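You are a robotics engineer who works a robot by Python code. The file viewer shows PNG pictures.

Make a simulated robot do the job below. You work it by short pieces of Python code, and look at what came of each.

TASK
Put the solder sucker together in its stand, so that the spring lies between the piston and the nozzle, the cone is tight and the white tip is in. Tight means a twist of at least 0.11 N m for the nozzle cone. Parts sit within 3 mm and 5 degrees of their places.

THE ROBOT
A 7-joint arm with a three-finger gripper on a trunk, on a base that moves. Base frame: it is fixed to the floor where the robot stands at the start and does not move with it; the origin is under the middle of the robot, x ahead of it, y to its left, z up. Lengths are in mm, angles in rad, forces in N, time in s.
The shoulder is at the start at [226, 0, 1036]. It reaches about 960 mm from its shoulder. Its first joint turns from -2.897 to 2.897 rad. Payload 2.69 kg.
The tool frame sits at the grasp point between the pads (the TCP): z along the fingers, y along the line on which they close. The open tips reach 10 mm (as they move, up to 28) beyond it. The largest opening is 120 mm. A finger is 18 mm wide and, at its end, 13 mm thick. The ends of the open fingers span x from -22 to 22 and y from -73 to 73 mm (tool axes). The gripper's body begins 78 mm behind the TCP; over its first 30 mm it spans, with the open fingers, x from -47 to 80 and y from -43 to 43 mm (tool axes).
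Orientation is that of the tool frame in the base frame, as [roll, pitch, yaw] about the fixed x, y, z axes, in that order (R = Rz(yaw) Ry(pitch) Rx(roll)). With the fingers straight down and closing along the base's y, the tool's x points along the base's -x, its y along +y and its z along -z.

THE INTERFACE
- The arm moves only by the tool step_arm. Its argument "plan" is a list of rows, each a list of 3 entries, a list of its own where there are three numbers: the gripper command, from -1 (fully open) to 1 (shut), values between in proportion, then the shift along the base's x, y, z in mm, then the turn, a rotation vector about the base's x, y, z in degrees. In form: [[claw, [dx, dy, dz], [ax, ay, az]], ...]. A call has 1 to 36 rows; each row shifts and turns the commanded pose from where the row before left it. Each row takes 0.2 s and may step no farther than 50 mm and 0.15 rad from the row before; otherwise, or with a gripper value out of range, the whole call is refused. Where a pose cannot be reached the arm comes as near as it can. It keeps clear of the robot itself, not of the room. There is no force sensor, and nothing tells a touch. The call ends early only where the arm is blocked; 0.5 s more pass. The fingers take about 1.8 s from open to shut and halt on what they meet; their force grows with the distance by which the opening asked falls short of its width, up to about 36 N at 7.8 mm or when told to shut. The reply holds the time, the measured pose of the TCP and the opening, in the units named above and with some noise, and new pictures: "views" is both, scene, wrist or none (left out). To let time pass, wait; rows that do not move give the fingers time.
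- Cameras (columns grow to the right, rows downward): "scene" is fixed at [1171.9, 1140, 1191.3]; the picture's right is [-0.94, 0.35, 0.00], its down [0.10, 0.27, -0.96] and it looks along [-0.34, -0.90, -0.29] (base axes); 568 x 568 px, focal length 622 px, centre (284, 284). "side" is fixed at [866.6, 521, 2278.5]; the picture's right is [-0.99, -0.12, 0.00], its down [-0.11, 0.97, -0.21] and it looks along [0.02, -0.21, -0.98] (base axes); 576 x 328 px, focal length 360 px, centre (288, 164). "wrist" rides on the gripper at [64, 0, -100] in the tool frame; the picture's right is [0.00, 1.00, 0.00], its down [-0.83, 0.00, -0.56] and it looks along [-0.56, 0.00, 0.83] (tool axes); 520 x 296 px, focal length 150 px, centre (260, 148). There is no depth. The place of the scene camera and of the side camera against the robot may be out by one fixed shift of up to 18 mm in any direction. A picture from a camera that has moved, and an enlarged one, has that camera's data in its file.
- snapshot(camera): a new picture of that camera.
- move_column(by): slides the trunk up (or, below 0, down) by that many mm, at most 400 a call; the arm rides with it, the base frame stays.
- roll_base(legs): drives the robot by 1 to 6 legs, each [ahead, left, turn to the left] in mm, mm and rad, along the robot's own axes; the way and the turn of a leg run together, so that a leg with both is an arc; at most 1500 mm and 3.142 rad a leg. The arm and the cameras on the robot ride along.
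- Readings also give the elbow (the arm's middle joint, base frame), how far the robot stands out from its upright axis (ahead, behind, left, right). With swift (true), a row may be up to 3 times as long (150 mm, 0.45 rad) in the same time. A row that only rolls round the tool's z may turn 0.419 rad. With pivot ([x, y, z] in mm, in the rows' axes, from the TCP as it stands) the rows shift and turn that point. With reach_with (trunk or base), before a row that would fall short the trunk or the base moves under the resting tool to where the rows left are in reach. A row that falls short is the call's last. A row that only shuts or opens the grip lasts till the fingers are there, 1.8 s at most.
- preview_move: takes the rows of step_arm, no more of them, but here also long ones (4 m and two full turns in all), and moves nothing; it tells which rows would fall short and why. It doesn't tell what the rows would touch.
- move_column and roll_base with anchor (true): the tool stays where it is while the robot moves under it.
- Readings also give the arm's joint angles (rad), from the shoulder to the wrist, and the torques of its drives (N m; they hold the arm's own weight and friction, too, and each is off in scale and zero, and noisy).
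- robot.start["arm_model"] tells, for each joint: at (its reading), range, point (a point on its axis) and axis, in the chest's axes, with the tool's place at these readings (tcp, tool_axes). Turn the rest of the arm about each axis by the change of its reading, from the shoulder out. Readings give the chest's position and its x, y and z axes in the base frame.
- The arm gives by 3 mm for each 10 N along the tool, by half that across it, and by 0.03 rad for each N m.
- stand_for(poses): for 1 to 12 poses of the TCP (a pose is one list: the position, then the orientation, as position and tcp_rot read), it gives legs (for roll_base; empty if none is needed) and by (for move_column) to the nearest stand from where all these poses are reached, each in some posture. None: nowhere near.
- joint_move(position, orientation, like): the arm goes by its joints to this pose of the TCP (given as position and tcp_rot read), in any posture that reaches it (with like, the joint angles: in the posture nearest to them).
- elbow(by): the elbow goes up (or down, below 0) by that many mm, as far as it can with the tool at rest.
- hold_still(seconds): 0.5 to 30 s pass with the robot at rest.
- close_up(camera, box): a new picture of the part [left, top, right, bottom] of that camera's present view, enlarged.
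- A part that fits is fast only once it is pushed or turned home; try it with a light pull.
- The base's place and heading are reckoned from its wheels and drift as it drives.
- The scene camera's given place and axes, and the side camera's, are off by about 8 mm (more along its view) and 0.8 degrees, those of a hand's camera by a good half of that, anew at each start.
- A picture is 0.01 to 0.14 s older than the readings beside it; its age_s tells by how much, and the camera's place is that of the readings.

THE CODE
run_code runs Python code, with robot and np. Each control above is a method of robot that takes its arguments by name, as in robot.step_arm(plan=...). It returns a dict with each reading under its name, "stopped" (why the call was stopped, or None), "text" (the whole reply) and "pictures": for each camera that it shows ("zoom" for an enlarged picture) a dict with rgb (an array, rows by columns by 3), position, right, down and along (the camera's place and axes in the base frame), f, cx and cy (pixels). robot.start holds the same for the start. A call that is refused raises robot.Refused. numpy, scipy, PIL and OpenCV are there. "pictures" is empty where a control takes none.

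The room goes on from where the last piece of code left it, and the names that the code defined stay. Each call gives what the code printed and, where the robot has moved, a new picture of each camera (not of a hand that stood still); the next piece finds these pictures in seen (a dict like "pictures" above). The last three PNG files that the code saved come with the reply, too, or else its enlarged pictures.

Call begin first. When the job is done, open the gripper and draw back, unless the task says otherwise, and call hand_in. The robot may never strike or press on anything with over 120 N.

Request:
begin()

```text
The code runs in /workdir/runs/start0.
clock: 0.0
position: [528.9, -88.0, 1116.7]
tcp_rot: [3.141, -0.001, -3.141]
opening: 120.1
joint angles: [1.384, 1.909, -0.846, 2.009, -0.895, 2.011, -2.231]
joint torques: [1.07, 12.3, 8.16, -3.82, -0.04, -0.01, 0.0]
elbow: [312.8, -322.7, 1180.6]
trunk travel left (down, up): [-613.0, 0.0]
robot x, y, heading: [2.1, 2.5, -0.003]
stands out: [580.0, 306.0, 306.0, 393.0]
chest position: [125.6, -1.0, 1035.0]
chest axes: [[1.0, 0.0, 0.0], [0.0, 1.0, 0.0], [0.0, 0.0, 1.0]]
at 0 s; pictures: scene, wrist, side
```

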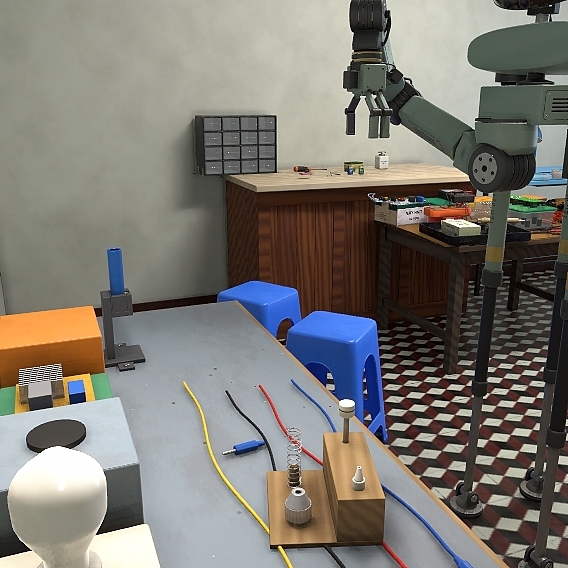

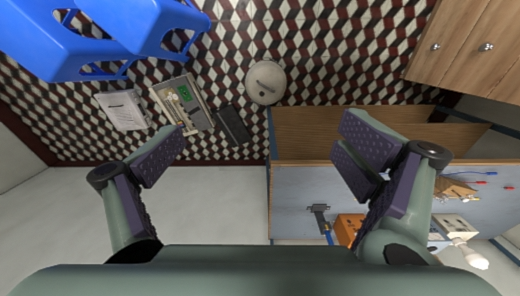

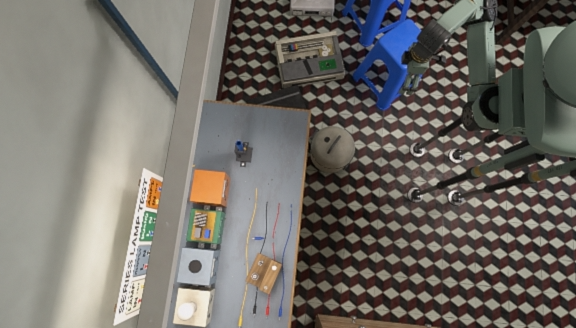

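```python
print(robot.start.keys())
print(robot.start['arm_model'])
print(robot.start['text'])
from PIL import Image
def sv(p,name):
    Image.fromarray(np.asarray(p['rgb']).astype('uint8')).save(name)
r=robot.close_up(camera='scene',box=[250,385,400,565]); sv(r['pictures']['zoom'],'a.png'); print({k:v for k,v in r['pictures']['zoom'].items() if k!='rgb'}, r['pictures']['zoom']['rgb'].shape)
r=robot.close_up(camera='scene',box=[60,235,200,385]); sv(r['pictures']['zoom'],'b.png')
r=robot.close_up(camera='side',box=[190,120,330,310]); sv(r['pictures']['zoom'],'c.png')
for k,p in robot.start['pictures'].items(): print(k,{k:v for k,v in p.items() if k!='rgb'})
```

```text
dict_keys(['stopped', 'text', 'clock', 'position', 'tcp_rot', 'opening', 'joint angles', 'joint torques', 'elbow', 'trunk travel left (down, up)', 'robot x, y, heading', 'stands out', 'chest position', 'chest axes', 'pictures', 'arm_model'])
{'at': [1.38422, 1.90904, -0.84596, 2.00922, -0.89518, 2.00992, -2.23053], 'range': [[-2.86234, 2.86234], [-1.15192, 2.16421], [-2.56563, 2.56563], [0.03491, 2.56563], [-2.86234, 2.86234], [-2.00713, 2.00713], [-3.00197, 3.00197]], 'point': [[100.0, 0.0, 100.0], [100.0, 0.0, 0.0], [118.9, -100.1, 35.8], [187.5, -321.2, 141.5], [267.4, -263.1, 210.5], [403.3, -88.1, 314.6], [403.3, -88.1, 244.6]], 'axis': [[0.0, 0.0, -1.0], [-0.9826, -0.1856, 0.0], [0.175, -0.927, 0.3318], [-0.6976, 0.1211, 0.7062], [0.5548, 0.715, 0.4254], [-0.7901, 0.613, 0.0001], [0.0001, 0.0003, -1.0]], 'slides': [False, False, False, False, False, False, False], 'tcp': [403.3, -88.0, 79.2], 'tool_axes': [[-1.0, 0.0001, -0.0001], [0.0001, 1.0, 0.0003], [0.0001, 0.0003, -1.0]]}
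clock: 0.0
position: [528.9, -88.0, 1116.7]
tcp_rot: [3.141, -0.001, -3.141]
opening: 120.1
joint angles: [1.384, 1.909, -0.846, 2.009, -0.895, 2.011, -2.231]
joint torques: [1.07, 12.3, 8.16, -3.82, -0.04, -0.01, 0.0]
elbow: [312.8, -322.7, 1180.6]
trunk travel left (down, up): [-613.0, 0.0]
robot x, y, heading: [2.1, 2.5, -0.003]
stands out: [580.0, 306.0, 306.0, 393.0]
chest position: [125.6, -1.0, 1035.0]
chest axes: [[1.0, 0.0, 0.0], [0.0, 1.0, 0.0], [0.0, 0.0, 1.0]]
{'position': array([1171.9, 1140. , 1191.3]), 'right': array([-0.9361,  0.3516,  0.    ]), 'down': array([ 0.1007,  0.268 , -0.9582]), 'along': array([-0.3369, -0.897 , -0.2863]), 'f': 1963.0, 'cx': 154.6, 'cy': -318.7, 'age_s': 0.101} (568, 568, 3)
scene {'position': array([1171.9, 1140. , 1191.3]), 'right': array([-0.9361,  0.3516,  0.    ]), 'down': array([ 0.1007,  0.268 , -0.9582]), 'along': array([-0.3369, -0.897 , -0.2863]), 'f': 622.1, 'cx': 284.0, 'cy': 284.0, 'age_s': 0.101}
wrist {'position': array([ 464.9,  -88.1, 1216.5]), 'right': array([-3.1e-03,  1.0e+00, -4.0e-04]), 'down': array([0.8306, 0.0028, 0.5569]), 'along': array([ 0.5569,  0.0014, -0.8306]), 'f': 150.2, 'cx': 260.0, 'cy': 148.0, 'age_s': 0.104}
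side {'position': array([ 866.6,  521. , 2278.5]), 'right': array([-0.9933, -0.1158,  0.    ]), 'down': array([-0.1133,  0.9712, -0.2098]), 'along': array([ 0.0243, -0.2084, -0.9777]), 'f': 359.7, 'cx': 288.0, 'cy': 164.0, 'age_s': 0.11}
at 0 s; pictures: a.png, b.png, c.png
```

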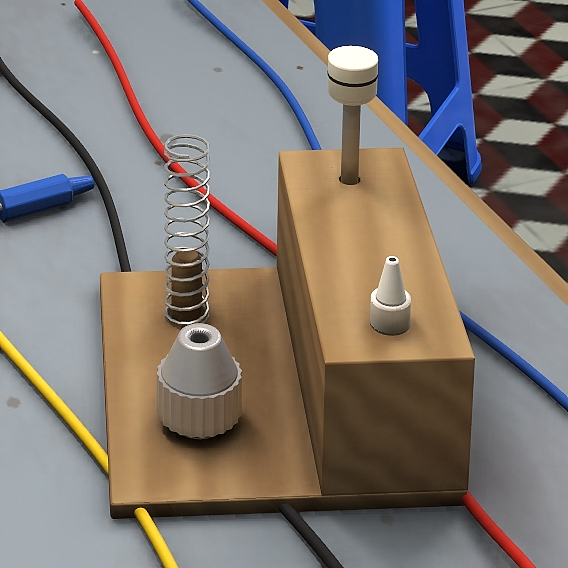

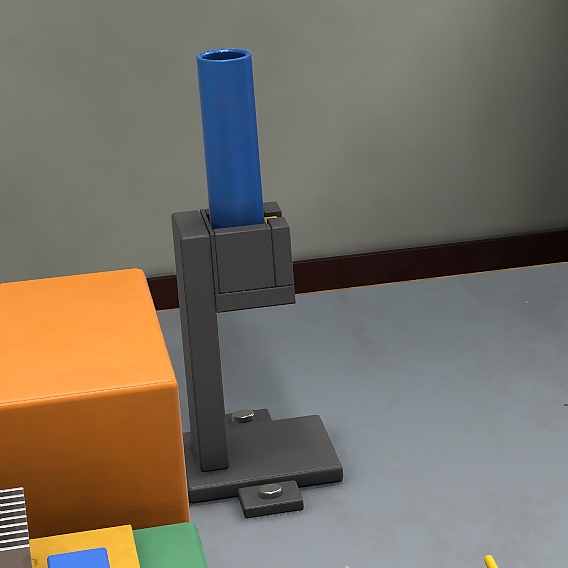

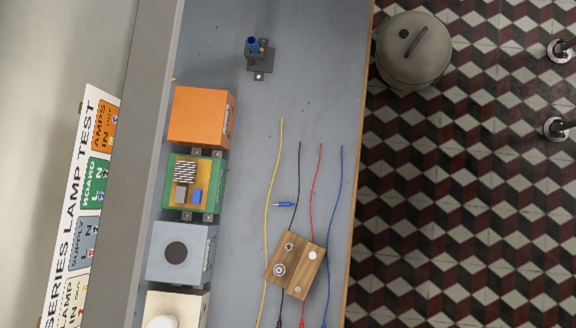

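```python
def ray(p,u,v):
    d=np.array(p['along'])+np.array(p['right'])*(u-p['cx'])/p['f']+np.array(p['down'])*(v-p['cy'])/p['f']
    return np.array(p['position'],float), d/np.linalg.norm(d)
def tri(*rays):
    A=np.zeros((3,3));b=np.zeros(3)
    for o,d in rays:
        M=np.eye(3)-np.outer(d,d);A+=M;b+=M@o
    x=np.linalg.solve(A,b)
    return x,[round(float(np.linalg.norm(np.cross(x-o,d))),1) for o,d in rays]
def proj(p,X):
    X=np.array(X,float)-p['position']; z=X@p['along']
    return np.array([p['cx']+p['f']*(X@p['right'])/z,p['cy']+p['f']*(X@p['down'])/z])
def onz(p,u,v,z):
    o,d=ray(p,u,v); return o+d*(z-o[2])/d[2]
def zoom(cam,box,name=None):
    p=robot.close_up(camera=cam,box=[int(b) for b in box])['pictures']['zoom']
    if name: sv(p,name)
    return p
zA=zoom('scene',[270,390,380,500],'a.png')
zB=zoom('side',[220,240,316,295],'b.png')
zC=zoom('side',[196,125,292,180],'c.png')
```

```text
at 0 s; pictures: a.png, b.png, c.png
```

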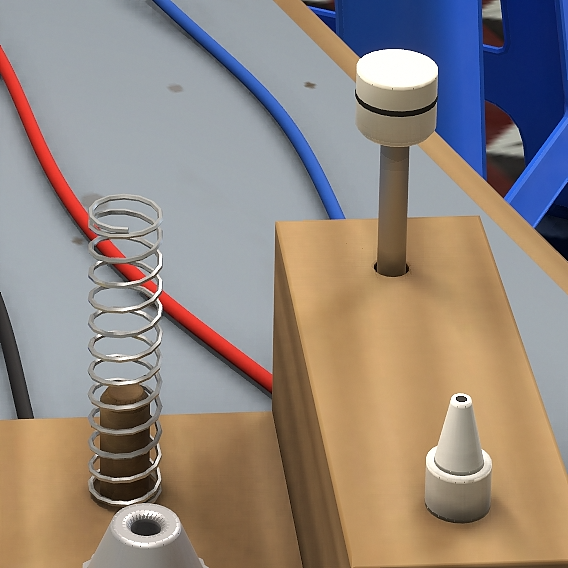

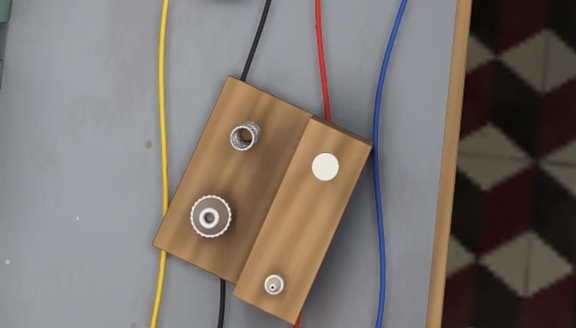

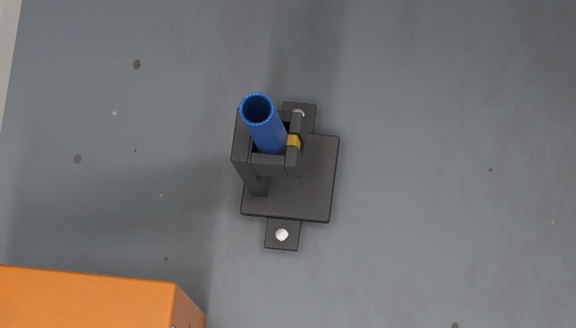

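```python
zD=zoom('scene',[70,240,170,340],'a.png')
print('piston top',tri(ray(zA,397,68),ray(zB,325,166)))
print('spring top',tri(ray(zA,126,213),ray(zB,243,137)))
print('tip top',tri(ray(zA,461,398),ray(zB,272,287)))
print('cone top',tri(ray(zA,145,523),ray(zB,209,218)))
print('block corner',tri(ray(zA,479,216),ray(zB,373,146)))
print('block corner2',tri(ray(zA,276,222),ray(zB,312,117)))
S=robot.start['pictures']
print('barrel top',tri(ray(S['scene'],115,249.5),ray(zC,256,108)))
print('screw',tri(ray(S['scene'],126.5,365),ray(zC,281,234)))
print('tray corner',tri(ray(S['scene'],267,471),ray(zB,229,76)))
print('tray corner',tri(ray(S['scene'],270,545),ray(zB,153,244)))
print('bench corner',tri(ray(S['scene'],237,301),ray(S['side'],311,111)))
```

```text
piston top (array([907.31690017, 622.55686722, 890.91142462]), [1.1, 1.1])
spring top (array([961.82187299, 613.11876718, 864.46446321]), [0.8, 0.8])
tip top (array([932.00218464, 700.30909446, 868.71065274]), [1.3, 1.3])
cone top (array([979.21316668, 667.69433093, 833.3533546 ]), [1.0, 1.0])
block corner (array([879.89829593, 609.72423776, 845.28553557]), [1.7, 1.7])
block corner2 (array([920.93521023, 596.57507416, 845.11535841]), [1.3, 1.3])
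barrel top (array([1090.6298331 ,  184.2746438 ,  970.66064697]), [2.4, 2.4])
screw (array([1090.44290311,  228.77993171,  797.91759716]), [1.7, 1.7])
tray corner (array([980.44703843, 579.32763282, 801.27821889]), [0.7, 0.7])
tray corner (array([1016.08220719,  691.51037614,  801.41644257]), [0.9, 0.9])
bench corner (array([831.26275537, -44.30261447, 787.36548441]), [0.1, 0.1])
at 0 s; pictures: a.png
```

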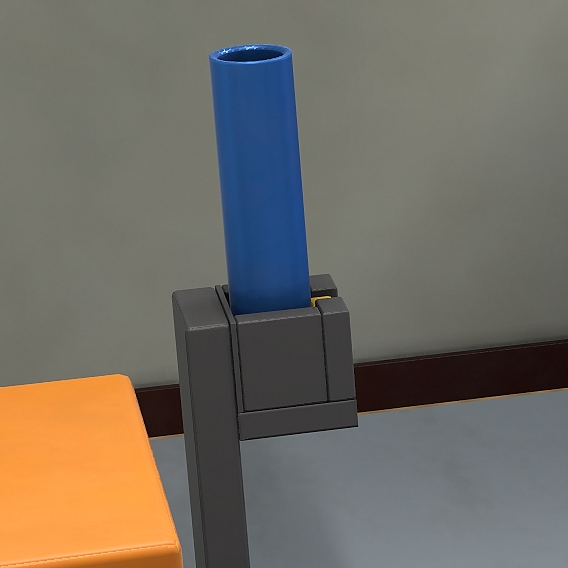

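```python
for nm,(u,v,z) in {'pot':(333,150,150),'pot r':(356,150,150),'pot near':(333,173,150),'cab1':(315,315,800),'cab2':(470,326,800),'edge1':(311,111,788),'edge2':(291,327,788),'wheel1':(418,150,30),'wheel2':(457,156,30),'wheel3':(416,195,30),'wheel4':(457,198,30),'stool':(385,108,0)}.items():
    print(nm,onz(S['side'],u,v,z).round())
pi=np.pi
poses=[]
for yaw in (pi,):
    poses+=[[1090,184,z,pi,0,yaw] for z in (965,1090)]+[[907,622,z,pi,0,yaw] for z in (880,1000)]+[[979,668,z,pi,0,yaw] for z in (815,1000)]+[[932,700,855,pi,0,yaw]]
r=robot.stand_for(poses=poses);print(r['text'])
zoom('scene',[330,0,470,150],'a.png');zoom('side',[380,0,576,220],'b.png');zoom('wrist',[60,60,460,296],'c.png')
```

```text
pot [657. -51. 150.]
pot r [517. -68. 150.]
pot near [644.  91. 150.]
cab1 [731. 785. 800.]
cab2 [137. 756. 800.]
edge1 [831. -44. 788.]
edge2 [818. 842. 788.]
wheel1 [ 101. -147.   30.]
wheel2 [-150. -136.   30.]
wheel3 [101. 146.  30.]
wheel4 [-155.  136.   30.]
stool [ 322. -421.    0.]
legs: [[450.0, 375.0, 0.0]]
by: 0.0
at 0 s; pictures: scene, wrist, side, a.png, b.png, c.png
```

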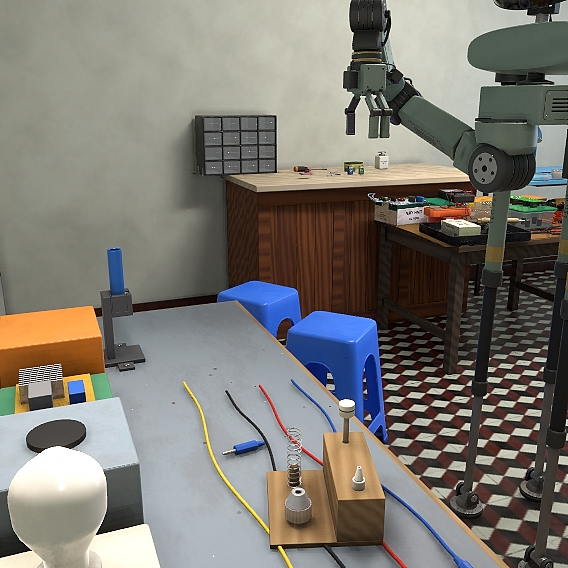

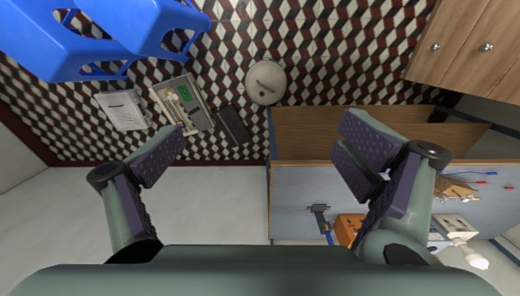

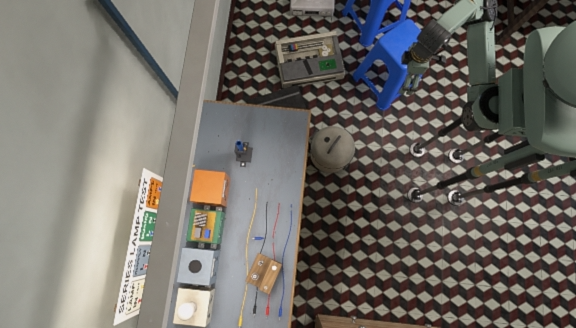

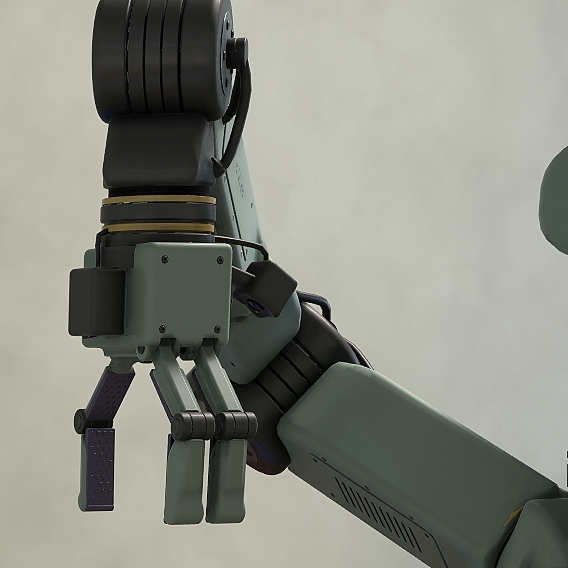

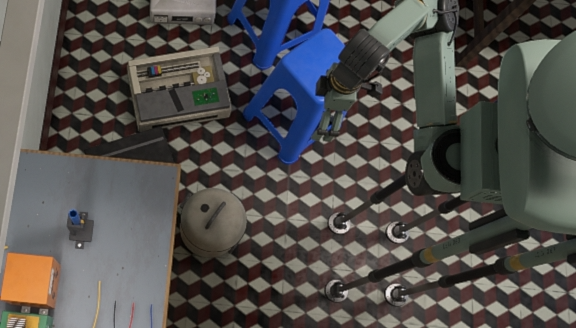

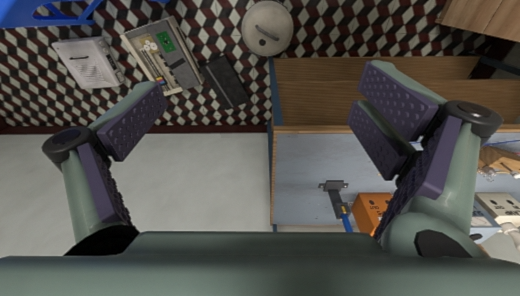

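```python
r=robot.roll_base(legs=[[0,375,0],[450,0,0]]);print(r['text'])
```

```text
clock: 5.9
position: [969.6, 281.2, 1116.0]
tcp_rot: [-3.141, 0.001, -3.137]
opening: 120.1
joint angles: [1.384, 1.909, -0.846, 2.009, -0.895, 2.011, -2.231]
joint torques: [1.59, 11.94, 8.22, -3.99, -0.13, -0.1, -0.02]
elbow: [754.5, 48.9, 1179.9]
trunk travel left (down, up): [-613.0, 0.0]
robot x, y, heading: [436.4, 364.5, 0.006]
stands out: [580.0, 306.0, 306.0, 392.0]
chest position: [565.7, 366.8, 1035.0]
chest axes: [[1.0, 0.0041, 0.0004], [-0.0041, 1.0, 0.0], [-0.0004, 0.0, 1.0]]
at 6 s; pictures: scene, wrist, side
```

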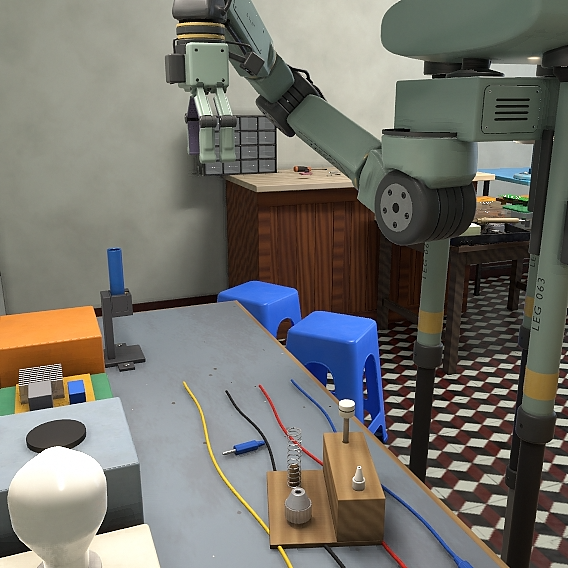

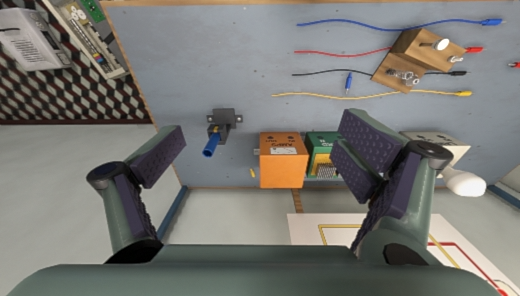

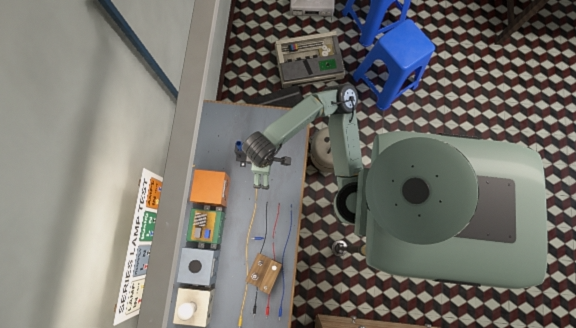

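```python
from scipy.spatial.transform import Rotation as Rot
import cv2, time
G={'claw':-1.0,'last':r}
def Rof(r): return Rot.from_euler('xyz',r['tcp_rot']).as_matrix()
def Rdown(yaw_deg=0):  # yaw 0: tool x along -x
    return Rot.from_euler('z',yaw_deg,degrees=True).as_matrix()@np.diag([-1.,1,-1])
def claw_of(w): return float(np.clip(1-2*w/120.,-1,1))
def step(plan,**k):
    out=None
    for i in range(0,len(plan),36):
        out=robot.step_arm(plan=[[float(c),[float(x) for x in d],[float(x) for x in a]] for c,d,a in plan[i:i+36]],views='none',**k)
        G['last']=out;G['claw']=plan[min(i+35,len(plan)-1)][0]
        if out['stopped']: print('STOPPED',out['stopped']);break
    return out
def rd(n=1):
    P=[];Rs=[];T=[];O=[];Q=[]
    for i in range(n):
        o=robot.snapshot(camera='side') if False else robot.step_arm(plan=[[G['claw'],[0,0,0],[0,0,0]]],views='none')
        P.append(o['position']);Rs.append(Rof(o));T.append(o['joint torques']);O.append(o['opening']);Q.append(o['joint angles'])
    G['last']=o
    return dict(p=np.mean(P,0),R=Rot.from_matrix(np.array(Rs)).mean().as_matrix(),t=np.mean(T,0),o=np.mean(O),q=np.mean(Q,0),ps=np.std(P,0),ts=np.std(T,0))
def rel(d=(0,0,0),a=(0,0,0),v=30,w=8,claw=None,**k):
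    d=np.array(d,float);a=np.array(a,float)
    n=int(max(1,np.ceil(np.linalg.norm(d)/v),np.ceil(np.linalg.norm(a)/w)))
    c=G['claw'] if claw is None else claw
    return step([[c,d/n,a/n]]*n,**k)
def goto(p,R=None,v=30,w=8,claw=None):
    l=G['last'];d=np.array(p,float)-l['position']
    a=np.zeros(3) if R is None else Rot.from_matrix(R@Rof(l).T).as_rotvec(degrees=True)
    return rel(d,a,v,w,claw)
def grip(w=None,c=None):
    c=claw_of(w) if c is None else c
    o=step([[c,[0,0,0],[0,0,0]]]*2);return o['opening']
def show(o=None):
    o=o or G['last']
    e=Rot.from_matrix(Rof(o)@Rdown(0).T).as_rotvec(degrees=True)
    print('t',o['clock'],'p',o['position'],'rot',e.round(2),'open',o['opening'],'q',o['joint angles'],'tq',o['joint torques'])
show(goto([1000,281,1060],Rdown(0)))
print(grip(20))
s=rd(8);print(s)
o=robot.snapshot(camera='wrist');print(o['text'])
uv=proj(S['scene'],s['p']);print(uv)
z1=zoom('scene',[uv[0]-50,uv[1]-65,uv[0]+50,uv[1]+35],'a.png')
print(proj(z1,s['p']))
z2=zoom('wrist',[170,90,350,210],'b.png')
```

```text
t 7.1 p [999.3, 280.4, 1059.5] rot [-0.03 -0.06  0.26] open 120.1 q [1.388, 1.89, -1.004, 2.061, -0.998, 1.878, -2.285] tq [1.23, 12.14, 9.02, -3.35, -0.11, -0.1, 0.04]
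20.5
{'p': array([ 999.4   ,  280.3625, 1059.4   ]), 'R': array([[-0.99999305,  0.00359105, -0.00100571],
       [ 0.00359264,  0.99999228, -0.00158905],
       [ 0.001     , -0.00159265, -0.99999823]]), 't': array([ 0.975  , 12.2975 ,  8.9925 , -3.66625, -0.0325 ,  0.02875,
       -0.0475 ]), 'o': np.float64(20.5), 'q': array([ 1.389,  1.89 , -1.004,  2.061, -0.998,  1.878, -2.278]), 'ps': array([1.13686838e-13, 4.84122918e-02, 2.27373675e-13]), 'ts': array([0.16537835, 0.25287101, 0.16581239, 0.19550815, 0.02384848,
       0.01690969, 0.01920286])}
taken
[182.9889918  196.91260727]
[289.67825692 374.36152795]
at 11 s; pictures: scene, wrist, side, a.png, b.png
```

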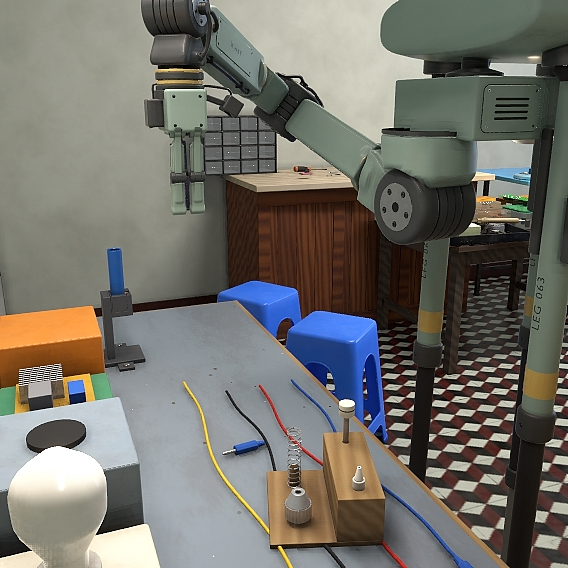

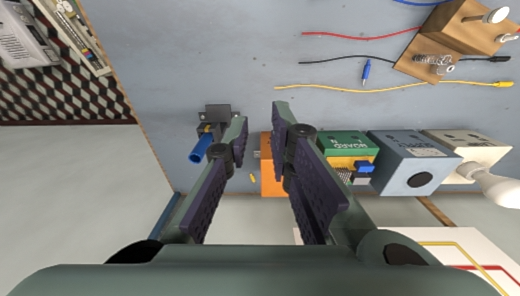

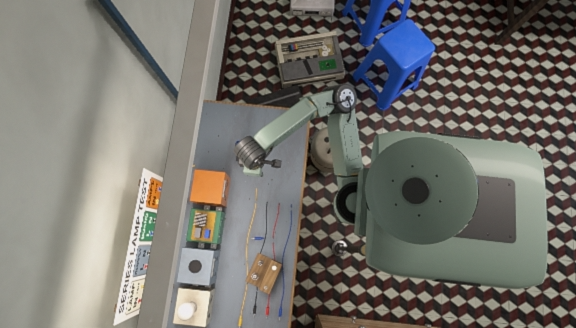

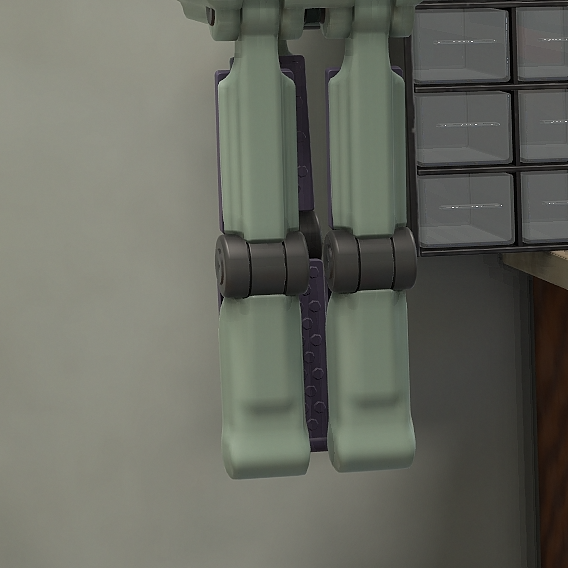

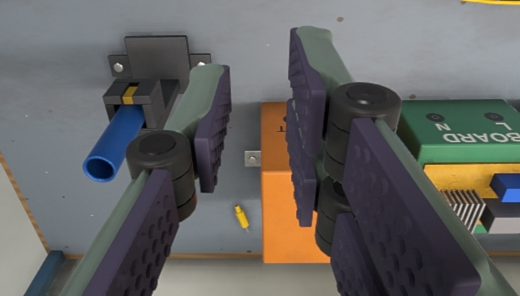

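```python
grip(120)
B0=np.array([1090.,184,970])
show(goto([1085,184,1040],Rdown(0)))
def wz(X,half=45,name=None,cam='wrist'):
    p=robot.snapshot(camera=cam)['pictures'][cam]
    uv=proj(p,X);H,W=p['rgb'].shape[:2]
    hw=half;hh=half*H/W
    cu=np.clip(uv[0],hw,W-hw);cv_=np.clip(uv[1],hh,H-hh)
    return zoom(cam,[round(cu-hw),round(cv_-hh),round(cu+hw),round(cv_+hh)],name)
s=rd(2)
z=wz(B0,60,'a.png');print({k:v for k,v in z.items() if k!='rgb'},proj(z,B0))
print(s['R'].T@(z['position']-s['p']), s['R'].T@z['along'],s['R'].T@z['right'])
```

```text
t 15.1 p [1085.5, 185.4, 1039.8] rot [ 0.03  0.17 -0.09] open 119.5 q [1.351, 1.88, -1.197, 1.745, -1.183, 1.864, -2.623] tq [1.35, 15.94, 10.59, -1.97, -0.09, -0.08, 0.0]
{'position': array([1021.9,  183. , 1141.3]), 'right': array([-1.230e-02,  9.999e-01,  1.000e-04]), 'down': array([0.8316, 0.0101, 0.5553]), 'along': array([ 0.5552,  0.007 , -0.8316]), 'f': 651.0, 'cx': 260.0, 'cy': 286.7, 'age_s': 0.101} [260.52413912 147.73549397]
[  63.71361621   -1.93415538 -101.43750121] [-0.55606179  0.00340234  0.83104652] [6.70783912e-03 9.99953032e-01 4.99333598e-04]
at 16 s; pictures: scene, wrist, side, a.png
```

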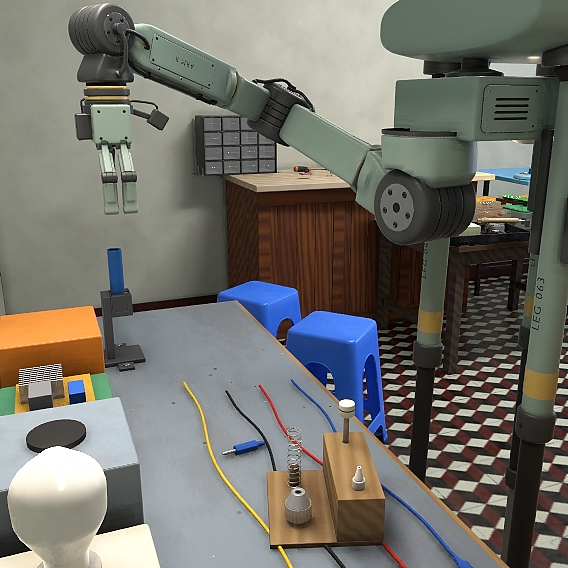

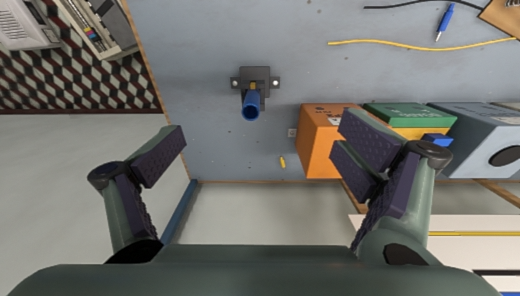

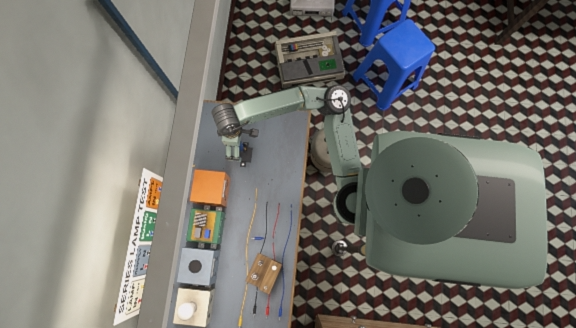

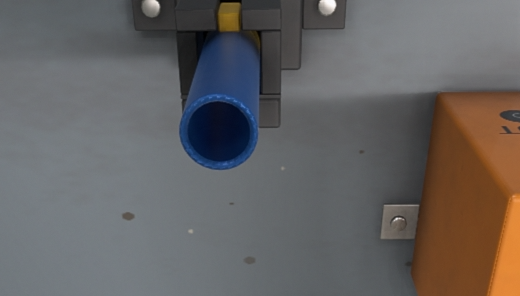

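```python
AM=robot.start['arm_model']
def fk(q,o):
    T=np.eye(4)
    for i in range(7):
        a=np.array(AM['axis'][i]);a=a/np.linalg.norm(a);p=np.array(AM['point'][i])
        R=Rot.from_rotvec(a*(q[i]-AM['at'][i])).as_matrix();M=np.eye(4);M[:3,:3]=R;M[:3,3]=p-R@p;T=T@M
    E=np.eye(4);E[:3,:3]=np.array(AM['tool_axes']).T;E[:3,3]=AM['tcp']
    C=np.eye(4);C[:3,:3]=np.array(o['chest axes']).T;C[:3,3]=o['chest position']
    return C@T@E
Rct=np.array([[0,1,0],[-0.8305,0,-0.5570],[-0.5570,0,0.8305]]).T # cam axes in tool (cols right,down,along)
tc=np.array([64,0,-100.])
def camR(p): 
    U,_,Vt=np.linalg.svd(np.array([p['right'],p['down'],p['along']]).T);return U@Vt
def toolfromcam(p):
    R=camR(p)@Rct.T;return np.array(p['position'])-R@tc,R
def rv(R): return Rot.from_matrix(R@Rdown(0).T).as_rotvec(degrees=True).round(2)
def cmp(o,p):
    T=fk(o['joint angles'],o);a,Ra=toolfromcam(p)
    print('read',o['position'],rv(Rof(o)),'| cam',a.round(1),rv(Ra),'| fk',T[:3,3].round(1),rv(T[:3,:3]),'chest',o['chest position'])
for i in range(3):
    rd();cmp(G['last'],robot.snapshot(camera='wrist')['pictures']['wrist'])
for i in range(6):
    o=rel([0,0,-2]);cmp(o,robot.snapshot(camera='wrist')['pictures']['wrist'])
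for i in range(2):
    o=robot.hold_still(seconds=2);cmp(o,robot.snapshot(camera='wrist')['pictures']['wrist'])
```

```text
read [1085.5, 185.4, 1039.8] [0.15 0.12 0.32] | cam [1085.6  183.8 1041.1] [0.01 0.12 0.7 ] | fk [1087.2  183.7 1040.5] [-0.02  0.07  0.31] chest [567.5, 367.3, 1037.1]
read [1085.5, 185.4, 1039.8] [0.15 0.12 0.32] | cam [1085.6  183.8 1041.1] [0.01 0.12 0.7 ] | fk [1087.2  183.7 1040.5] [-0.02  0.07  0.31] chest [567.5, 367.3, 1037.1]
read [1085.5, 185.4, 1039.8] [0.03 0.11 0.32] | cam [1085.6  183.8 1041.2] [0.01 0.12 0.7 ] | fk [1087.2  183.7 1040.5] [-0.02  0.07  0.31] chest [567.5, 367.3, 1037.1]
read [1086.1, 185.0, 1037.5] [0.03 0.11 0.32] | cam [1085.9  185.1 1037. ] [0.05 0.16 0.68] | fk [1087.3  184.9 1038. ] [0.05 0.04 0.32] chest [567.5, 367.3, 1037.1]
read [1087.1, 184.1, 1036.9] [0.15 0.12 0.32] | cam [1084.7  184.5 1037.4] [0.09 0.13 0.67] | fk [1087.4  184.6 1036.6] [0.05 0.08 0.31] chest [567.5, 367.3, 1037.1]
read [1085.3, 184.7, 1034.3] [0.15 0.   0.32] | cam [1084.9  185.5 1034.6] [0.11 0.16 0.58] | fk [1086.4  185.3 1034.1] [0.05 0.09 0.49] chest [567.5, 367.2, 1037.1]
read [1085.1, 183.0, 1032.1] [0.15 0.12 0.32] | cam [1085.2  184.2 1032.4] [0.14 0.11 0.53] | fk [1086.3  184.7 1032.4] [-0.02  0.02  0.38] chest [567.6, 367.2, 1037.1]
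read [1085.9, 184.2, 1029.0] [0.03 0.11 0.32] | cam [1084.7  184.3 1030. ] [0.07 0.15 0.72] | fk [1086.4  185.  1029.5] [0.07 0.12 0.43] chest [567.6, 367.3, 1037.1]
read [1084.4, 184.9, 1029.0] [0.03 0.11 0.32] | cam [1085.2  186.2 1029.2] [0.05 0.13 0.62] | fk [1086.5  185.3 1028.1] [0.12 0.14 0.37] chest [567.6, 367.3, 1037.1]
read [1084.4, 184.9, 1028.9] [0.15 0.12 0.32] | cam [1085.2  186.2 1029.1] [0.05 0.13 0.61] | fk [1086.7  184.9 1028.1] [0.03 0.08 0.34] chest [567.5, 367.3, 1037.1]
read [1084.4, 184.9, 1028.9] [0.15 0.12 0.32] | cam [1085.2  186.2 1029.1] [0.05 0.13 0.61] | fk [1086.7  184.9 1028.1] [0.03 0.08 0.34] chest [567.5, 367.3, 1037.1]
at 24 s; pictures: scene, wrist, side
```

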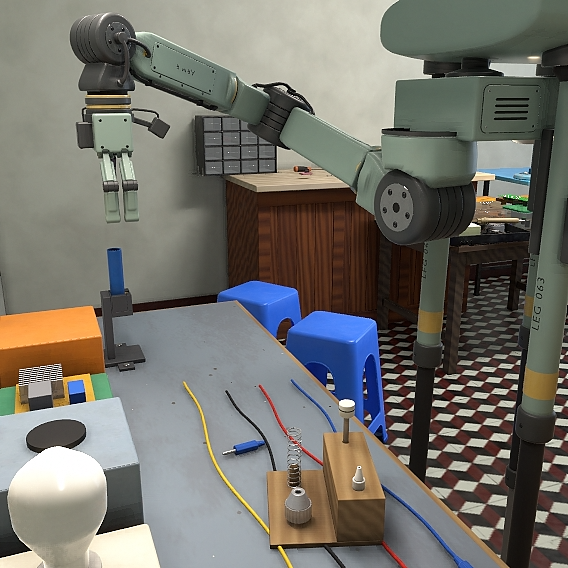

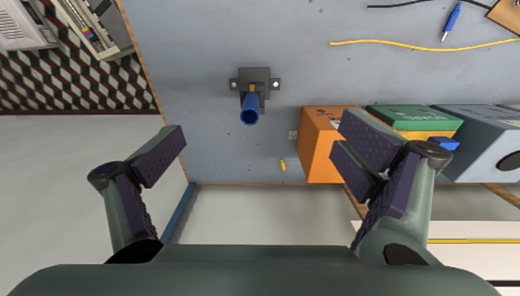

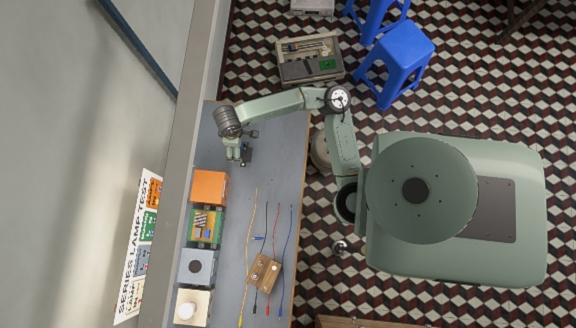

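```python
p=robot.snapshot(camera='wrist')['pictures']['wrist']
print('back edge',onz(p,260,184,790))
CMD={'p':np.array([1085.5,184.7,1028.2]),'R':Rdown(0.3)}
def step(plan,**k):
    out=None
    for i in range(0,len(plan),36):
        pl=plan[i:i+36]
        out=robot.step_arm(plan=[[float(c),[float(x) for x in d],[float(x) for x in a]] for c,d,a in pl],views='none',**k)
        G['last']=out;G['claw']=pl[-1][0]
        for c,d,a in pl:
            CMD['p']=CMD['p']+np.array(d,float);CMD['R']=Rot.from_rotvec(np.array(a,float),degrees=True).as_matrix()@CMD['R']
        if out['stopped']:
            print('STOPPED',out['stopped'],out['text']);raise RuntimeError('stopped')
    return out
def goto(p=None,R=None,v=30,w=8,claw=None):
    d=np.zeros(3) if p is None else np.array(p,float)-CMD['p']
    a=np.zeros(3) if R is None else Rot.from_matrix(R@CMD['R'].T).as_rotvec(degrees=True)
    return rel(d,a,v,w,claw)
def show(o=None):
    o=o or G['last'];T=fk(o['joint angles'],o)
    print('t',o['clock'],'cmd',CMD['p'].round(1),rv(CMD['R']),'read-cmd',(np.array(o['position'])-CMD['p']).round(1),'fk-cmd',(T[:3,3]-CMD['p']).round(1),'drot',Rot.from_matrix(Rof(o)@CMD['R'].T).as_rotvec(degrees=True).round(2),'open',o['opening'],'q6,7',o['joint angles'][5:],'tq',o['joint torques'])
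def view(X,half=44,name=None):
    o=rd(1);z=wz(X,half,name)
    return dict(z=z,o=G['last'],cp=CMD['p'].copy(),cR=CMD['R'].copy())
B0=np.array([1088.,173,970])
V=[]
for yaw in (0,-60,-120,-180,-240):
    for (dx,dy,z) in ((0,0,1040),(20,-15,1010),(-20,20,1005),(0,0,988)):
        goto([B0[0]+dx,B0[1]+dy,z],Rdown(yaw),v=20);V.append(view(B0));show()
    goto([B0[0],B0[1],1040])
def sheet(ims,cols,name,scale=1):
    ims=[np.asarray(i).astype('uint8') for i in ims]
    while len(ims)%cols: ims.append(np.zeros_like(ims[0]))
    M=np.vstack([np.hstack(ims[i:i+cols]) for i in range(0,len(ims),cols)])
    if scale!=1: M=cv2.resize(M,None,fx=scale,fy=scale,interpolation=cv2.INTER_AREA if scale<1 else cv2.INTER_CUBIC)
    Image.fromarray(M).save(name)
sheet([v['z']['rgb'] for v in V],4,'a.png',0.6)
```

```text
back edge [1387.69445922  189.62990149  790.        ]
t 24.9 cmd [1088.  173. 1040.] [0. 0. 0.] read-cmd [ 0.1  1.  -0.6] fk-cmd [ 1.3  0.3 -0.1] drot [ 0.03  0.06 -0.15] open 119.5 q6,7 [1.871, -2.653] tq [1.09, 15.94, 10.18, -1.65, -0.01, -0.01, 0.02]
t 26.1 cmd [1108.  158. 1010.] [0. 0. 0.] read-cmd [ 0.2 -0.1 -1. ] fk-cmd [ 0.7 -0.8 -0. ] drot [ 0.15  0.06 -0.15] open 119.5 q6,7 [1.838, -2.698] tq [1.24, 16.87, 10.99, -1.49, -0.02, 0.02, -0.03]
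t 27.4 cmd [1068.  193. 1005.] [0. 0. 0.] read-cmd [ 0.1 -2.4 -0.3] fk-cmd [ 1.2 -0.7 -0.3] drot [-0.03  0.   -0.03] open 119.5 q6,7 [1.82, -2.569] tq [0.73, 14.62, 10.46, -2.18, 0.07, 0.12, -0.05]
t 28.5 cmd [1088.  173.  988.] [0. 0. 0.] read-cmd [ 1.  -0.6 -0.9] fk-cmd [ 1.6 -0.8 -0.6] drot [ 0.03  0.11 -0.09] open 119.5 q6,7 [1.808, -2.632] tq [1.24, 16.62, 11.12, -1.16, -0.06, -0.06, -0.02]
t 31.8 cmd [1088.  173. 1040.] [  0.   0. -60.] read-cmd [ 0.7 -0.6 -1.4] fk-cmd [ 0.3  0.2 -0.9] drot [-0.1   0.18 -0.25] open 119.5 q6,7 [1.763, -1.658] tq [0.98, 14.6, 10.28, -2.81, -0.07, 0.02, -0.05]
t 33.0 cmd [1108.  158. 1010.] [  0.   0. -60.] read-cmd [-0.6 -1.8  0.4] fk-cmd [-0.8 -0.4  0.6] drot [-0.05  0.21 -0.14] open 119.5 q6,7 [1.731, -1.696] tq [1.32, 16.21, 10.77, -2.35, -0.05, 0.0, -0.09]
t 34.4 cmd [1068.  193. 1005.] [  0.   0. -60.] read-cmd [-0.3 -1.6 -0.1] fk-cmd [-0.1  0.9  0.7] drot [ 0.2  -0.12 -0.08] open 119.5 q6,7 [1.698, -1.576] tq [0.71, 14.2, 10.72, -3.45, 0.01, 0.03, -0.05]
t 35.6 cmd [1088.  173.  988.] [  0.   0. -60.] read-cmd [ 0.5 -0.6 -0.9] fk-cmd [0.4 1.8 0. ] drot [ 0.33 -0.11 -0.14] open 119.5 q6,7 [1.688, -1.628] tq [1.4, 15.52, 10.96, -2.17, -0.05, -0.1, -0.03]
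t 38.8 cmd [1088.  173. 1040.] [  -0.   -0. -120.] read-cmd [ 0.8 -0.8 -1.4] fk-cmd [ 0.8 -0.8 -0.2] drot [-0.15 -0.15 -0.41] open 119.5 q6,7 [1.772, -0.597] tq [0.9, 15.71, 10.34, -3.01, -0.17, 0.05, -0.05]
t 40.0 cmd [1108.  158. 1010.] [  -0.   -0. -120.] read-cmd [ 0.3  0.4 -0.5] fk-cmd [ 0.6 -0.8  0.9] drot [-0.07 -0.13 -0.3 ] open 119.5 q6,7 [1.737, -0.635] tq [1.4, 16.57, 11.13, -3.02, -0.04, 0.03, -0.05]
t 41.3 cmd [1068.  193. 1005.] [  -0.   -0. -120.] read-cmd [ 0.4  0.6 -0.7] fk-cmd [ 1.4 -0.6  0.1] drot [-0.19 -0.33 -0.18] open 119.5 q6,7 [1.709, -0.517] tq [0.87, 13.78, 10.51, -3.46, 0.0, 0.13, -0.05]
t 42.5 cmd [1088.  173.  988.] [  -0.   -0. -120.] read-cmd [ 1.2 -1.1  0.8] fk-cmd [ 2.4 -0.9  1.6] drot [-0.15 -0.15 -0.3 ] open 119.5 q6,7 [1.7, -0.576] tq [1.38, 16.02, 10.99, -2.87, -0.13, -0.01, 0.0]
t 45.6 cmd [1088.  173. 1040.] [  0.   0. 180.] read-cmd [ 1.3 -0.8 -1.3] fk-cmd [ 1.2 -0.2 -1.8] drot [-0.26  0.06 -0.34] open 119.5 q6,7 [1.744, 0.429] tq [1.05, 15.07, 10.48, -3.55, -0.13, 0.03, -0.09]
t 46.9 cmd [1108.  158. 1010.] [  -0.   -0. -180.] read-cmd [-0.5 -0.3  0. ] fk-cmd [ 0.2 -0.1 -1.1] drot [-0.26  0.   -0.17] open 119.5 q6,7 [1.709, 0.394] tq [1.49, 16.36, 10.5, -2.38, -0.13, 0.06, -0.05]
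t 48.2 cmd [1068.  193. 1005.] [  -0.   -0. -180.] read-cmd [ 0.8 -1.3 -0.1] fk-cmd [ 0.8 -1.5 -1.4] drot [-0.32  0.   -0.29] open 119.5 q6,7 [1.677, 0.51] tq [1.06, 13.65, 9.92, -3.28, -0.07, 0.12, -0.05]
t 49.4 cmd [1088.  173.  988.] [  -0.   -0. -180.] read-cmd [ 0.2  0.7 -2.1] fk-cmd [ 0.8  0.3 -1.5] drot [-0.26  0.   -0.29] open 119.5 q6,7 [1.663, 0.461] tq [1.48, 15.78, 10.77, -2.36, -0.18, 0.0, -0.04]
t 52.6 cmd [1088.  173. 1040.] [  0.   0. 120.] read-cmd [ 1.2 -0.9 -0.7] fk-cmd [ 0.3 -0.3 -1.2] drot [-0.18  0.2   0.01] open 119.5 q6,7 [1.765, 1.484] tq [1.0, 15.29, 10.22, -3.07, -0.08, 0.08, -0.14]
t 53.8 cmd [1108.  158. 1010.] [  0.   0. 120.] read-cmd [ 0.9  0.2 -0.6] fk-cmd [-0.3  0.3 -1.5] drot [-0.18  0.2   0.01] open 119.5 q6,7 [1.728, 1.449] tq [1.57, 16.04, 10.59, -2.26, -0.06, 0.11, 0.01]
t 55.1 cmd [1068.  193. 1005.] [  0.   0. 120.] read-cmd [ 1.5 -0.9 -1.4] fk-cmd [ 1.7  0.  -2.2] drot [-0.18  0.2   0.01] open 119.5 q6,7 [1.695, 1.564] tq [0.6, 13.97, 10.16, -3.51, -0.08, 0.18, -0.08]
t 56.3 cmd [1088.  173.  988.] [  0.   0. 120.] read-cmd [ 2.5 -0.3 -0.8] fk-cmd [ 1.3 -0.6 -1.3] drot [-0.13  0.23  0.01] open 119.5 q6,7 [1.684, 1.506] tq [1.0, 15.71, 10.89, -2.44, -0.11, 0.05, 0.01]
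at 57 s; pictures: scene, wrist, side, a.png
```

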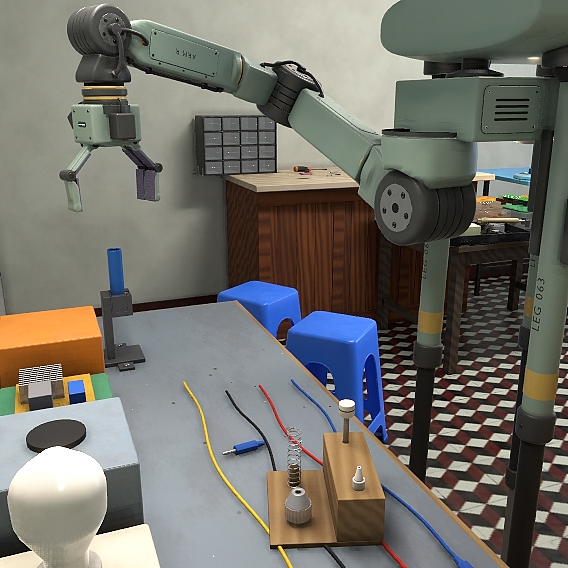

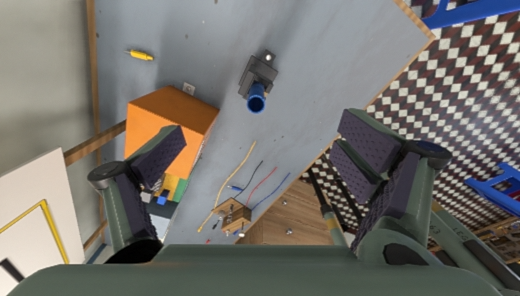

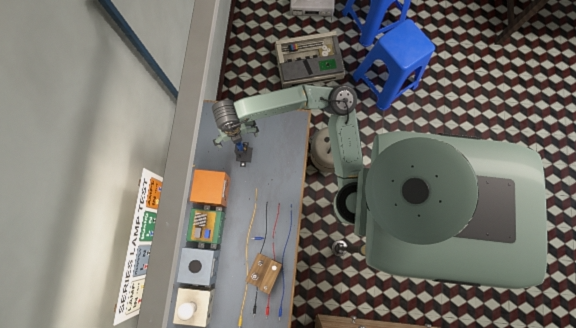

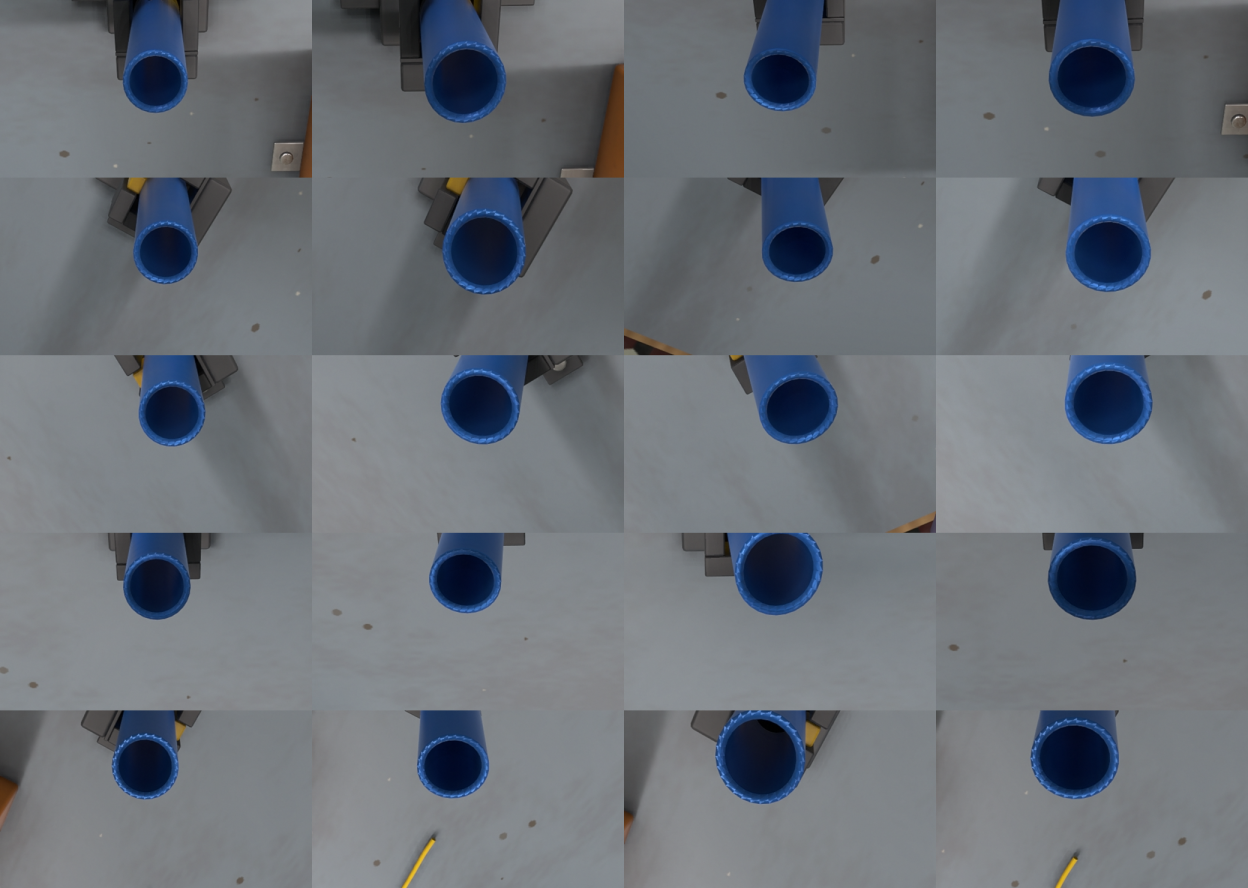

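```python
from scipy.ndimage import map_coordinates, gaussian_filter
from scipy.optimize import least_squares
def mkcam(z,p,R,ext):
    Rc=R@Rot.from_rotvec(ext[3:6]).as_matrix()@Rct
    return dict(position=np.array(p)+R@(tc+ext[:3]),right=Rc[:,0],down=Rc[:,1],along=Rc[:,2],f=z['f'],cx=z['cx'],cy=z['cy'],rgb=z['rgb'])
def projN(p,X):
    X=np.asarray(X,float)-p['position'];z=X@p['along']
    return np.stack([p['cx']+p['f']*(X@p['right'])/z,p['cy']+p['f']*(X@p['down'])/z],-1)
def onzN(p,uv,z):
    uv=np.asarray(uv,float)
    d=np.array(p['along'])+np.outer((uv[:,0]-p['cx'])/p['f'],p['right'])+np.outer((uv[:,1]-p['cy'])/p['f'],p['down'])
    return p['position']+d*((z-p['position'][2])/d[:,2])[:,None]
def samp(img,uv): return map_coordinates(img,[uv[...,1]-0.5,uv[...,0]-0.5],order=1,mode='nearest')
def radial(p,img,C,r0,r1,angs,sign):
    rr=np.arange(r0,r1,0.04);out=[]
    for a in angs:
        X=C+np.outer(rr,[np.cos(a),np.sin(a),0]);uv=projN(p,X)
        H,W=img.shape
        if uv.min()<1 or uv[:,0].max()>W-1 or uv[:,1].max()>H-1: continue
        g=np.gradient(gaussian_filter(samp(img,uv),3))*sign
        out.append(uv[np.argmax(g)])
    return np.array(out)
def circfit(P,c0,r0):
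    s=least_squares(lambda x:np.linalg.norm(P[:,:2]-x[:2],axis=1)-x[2],[c0[0],c0[1],r0],loss='soft_l1',f_scale=0.1);return s.x,np.median(np.abs(s.fun))
def mouth(cam,C):
    rgb=cam['rgb'].astype(float);C=np.array(C,float)
    blue=rgb[...,2]-rgb[...,0];lum=rgb[...,2]
    m=((lum<75)&(rgb[...,2]>rgb[...,0]+6)&(rgb[...,0]<35)&(rgb[...,1]<35)).astype('uint8')
    n,lab,st,ce=cv2.connectedComponentsWithStats(cv2.morphologyEx(m,cv2.MORPH_OPEN,np.ones((7,7))))
    uv=proj(cam,C);k=1+np.argmin([np.linalg.norm(ce[i]-uv)+1000*(st[i,4]<500) for i in range(1,n)])
    C=onz(cam,*ce[k],C[2])
    for it in range(3):
        w=2.0 if it==0 else 0.9
        ein=radial(cam,np.log(lum+5),C,8.5-w,8.5+min(w,1.4),np.linspace(0,2*pi,72,endpoint=False),1)
        x,e=circfit(onzN(cam,ein,C[2]),C,8.5);C[:2]=x[:2]
    a0=np.arctan2(*(C-cam['position'])[[1,0]])
    eo=radial(cam,blue/(rgb.sum(2)+10),C,9.8,12.5,a0+np.linspace(-1.45,1.45,40),-1)
    xo,e2=circfit(onzN(cam,eo,C[2]),C,11)
    return ein,eo,x,xo,e,e2
for v in V:
    cam=mkcam(v['z'],v['cp'],v['cR'],np.zeros(6))
    v['ein'],v['eo'],x,xo,e,e2=mouth(cam,B0);print(x.round(2),xo.round(2),round(e,2),round(e2,2))
```

```text
[1085.91  172.79    8.48] [1086.2   172.82   10.65] 0.02 0.02
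[1086.65  173.05    8.48] [1086.89  173.18   10.66] 0.01 0.02
[1085.1   174.23    8.42] [1085.55  174.16   10.64] 0.02 0.03
[1085.19  172.95    8.44] [1085.59  172.97   10.61] 0.0 0.03
[1089.29  179.48    8.52] [1089.41  179.29   10.73] 0.04 0.03
[1090.59  180.14    8.44] [1090.65  180.01   10.67] 0.04 0.03
[1088.6   180.44    8.41] [1088.9   180.06   10.59] 0.02 0.03
[1088.32  178.88    8.43] [1088.53  178.55   10.62] 0.02 0.02
[1096.37  179.48    8.5 ] [1096.25  179.23   10.67] 0.02 0.03
[1097.18  178.65    8.47] [1096.92  178.45   10.63] 0.03 0.02
[1095.58  180.33    8.46] [1095.54  179.95   10.67] 0.02 0.03
[1095.33  181.14    8.32] [1095.16  180.83   10.48] 0.02 0.02
[1099.31  173.86    8.55] [1099.06  173.86   10.66] 0.02 0.02
[1100.85  173.32    8.48] [1100.42  173.39   10.67] 0.04 0.02
[1099.22  175.17    8.5 ] [1099.02  175.07   10.68] 0.02 0.02
[1099.98  172.98    8.49] [1099.63  172.99   10.63] 0.03 0.02
[1096.66  167.21    8.52] [1096.53  167.43   10.69] 0.01 0.05
[1097.75  165.7     8.48] [1097.49  166.05   10.68] 0.03 0.03
[1094.98  167.54    8.52] [1094.95  167.65   10.74] 0.03 0.04
[1096.07  167.32    8.44] [1095.87  167.68   10.6 ] 0.01 0.03
at 57 s; pictures: none, as the robot has not moved
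```

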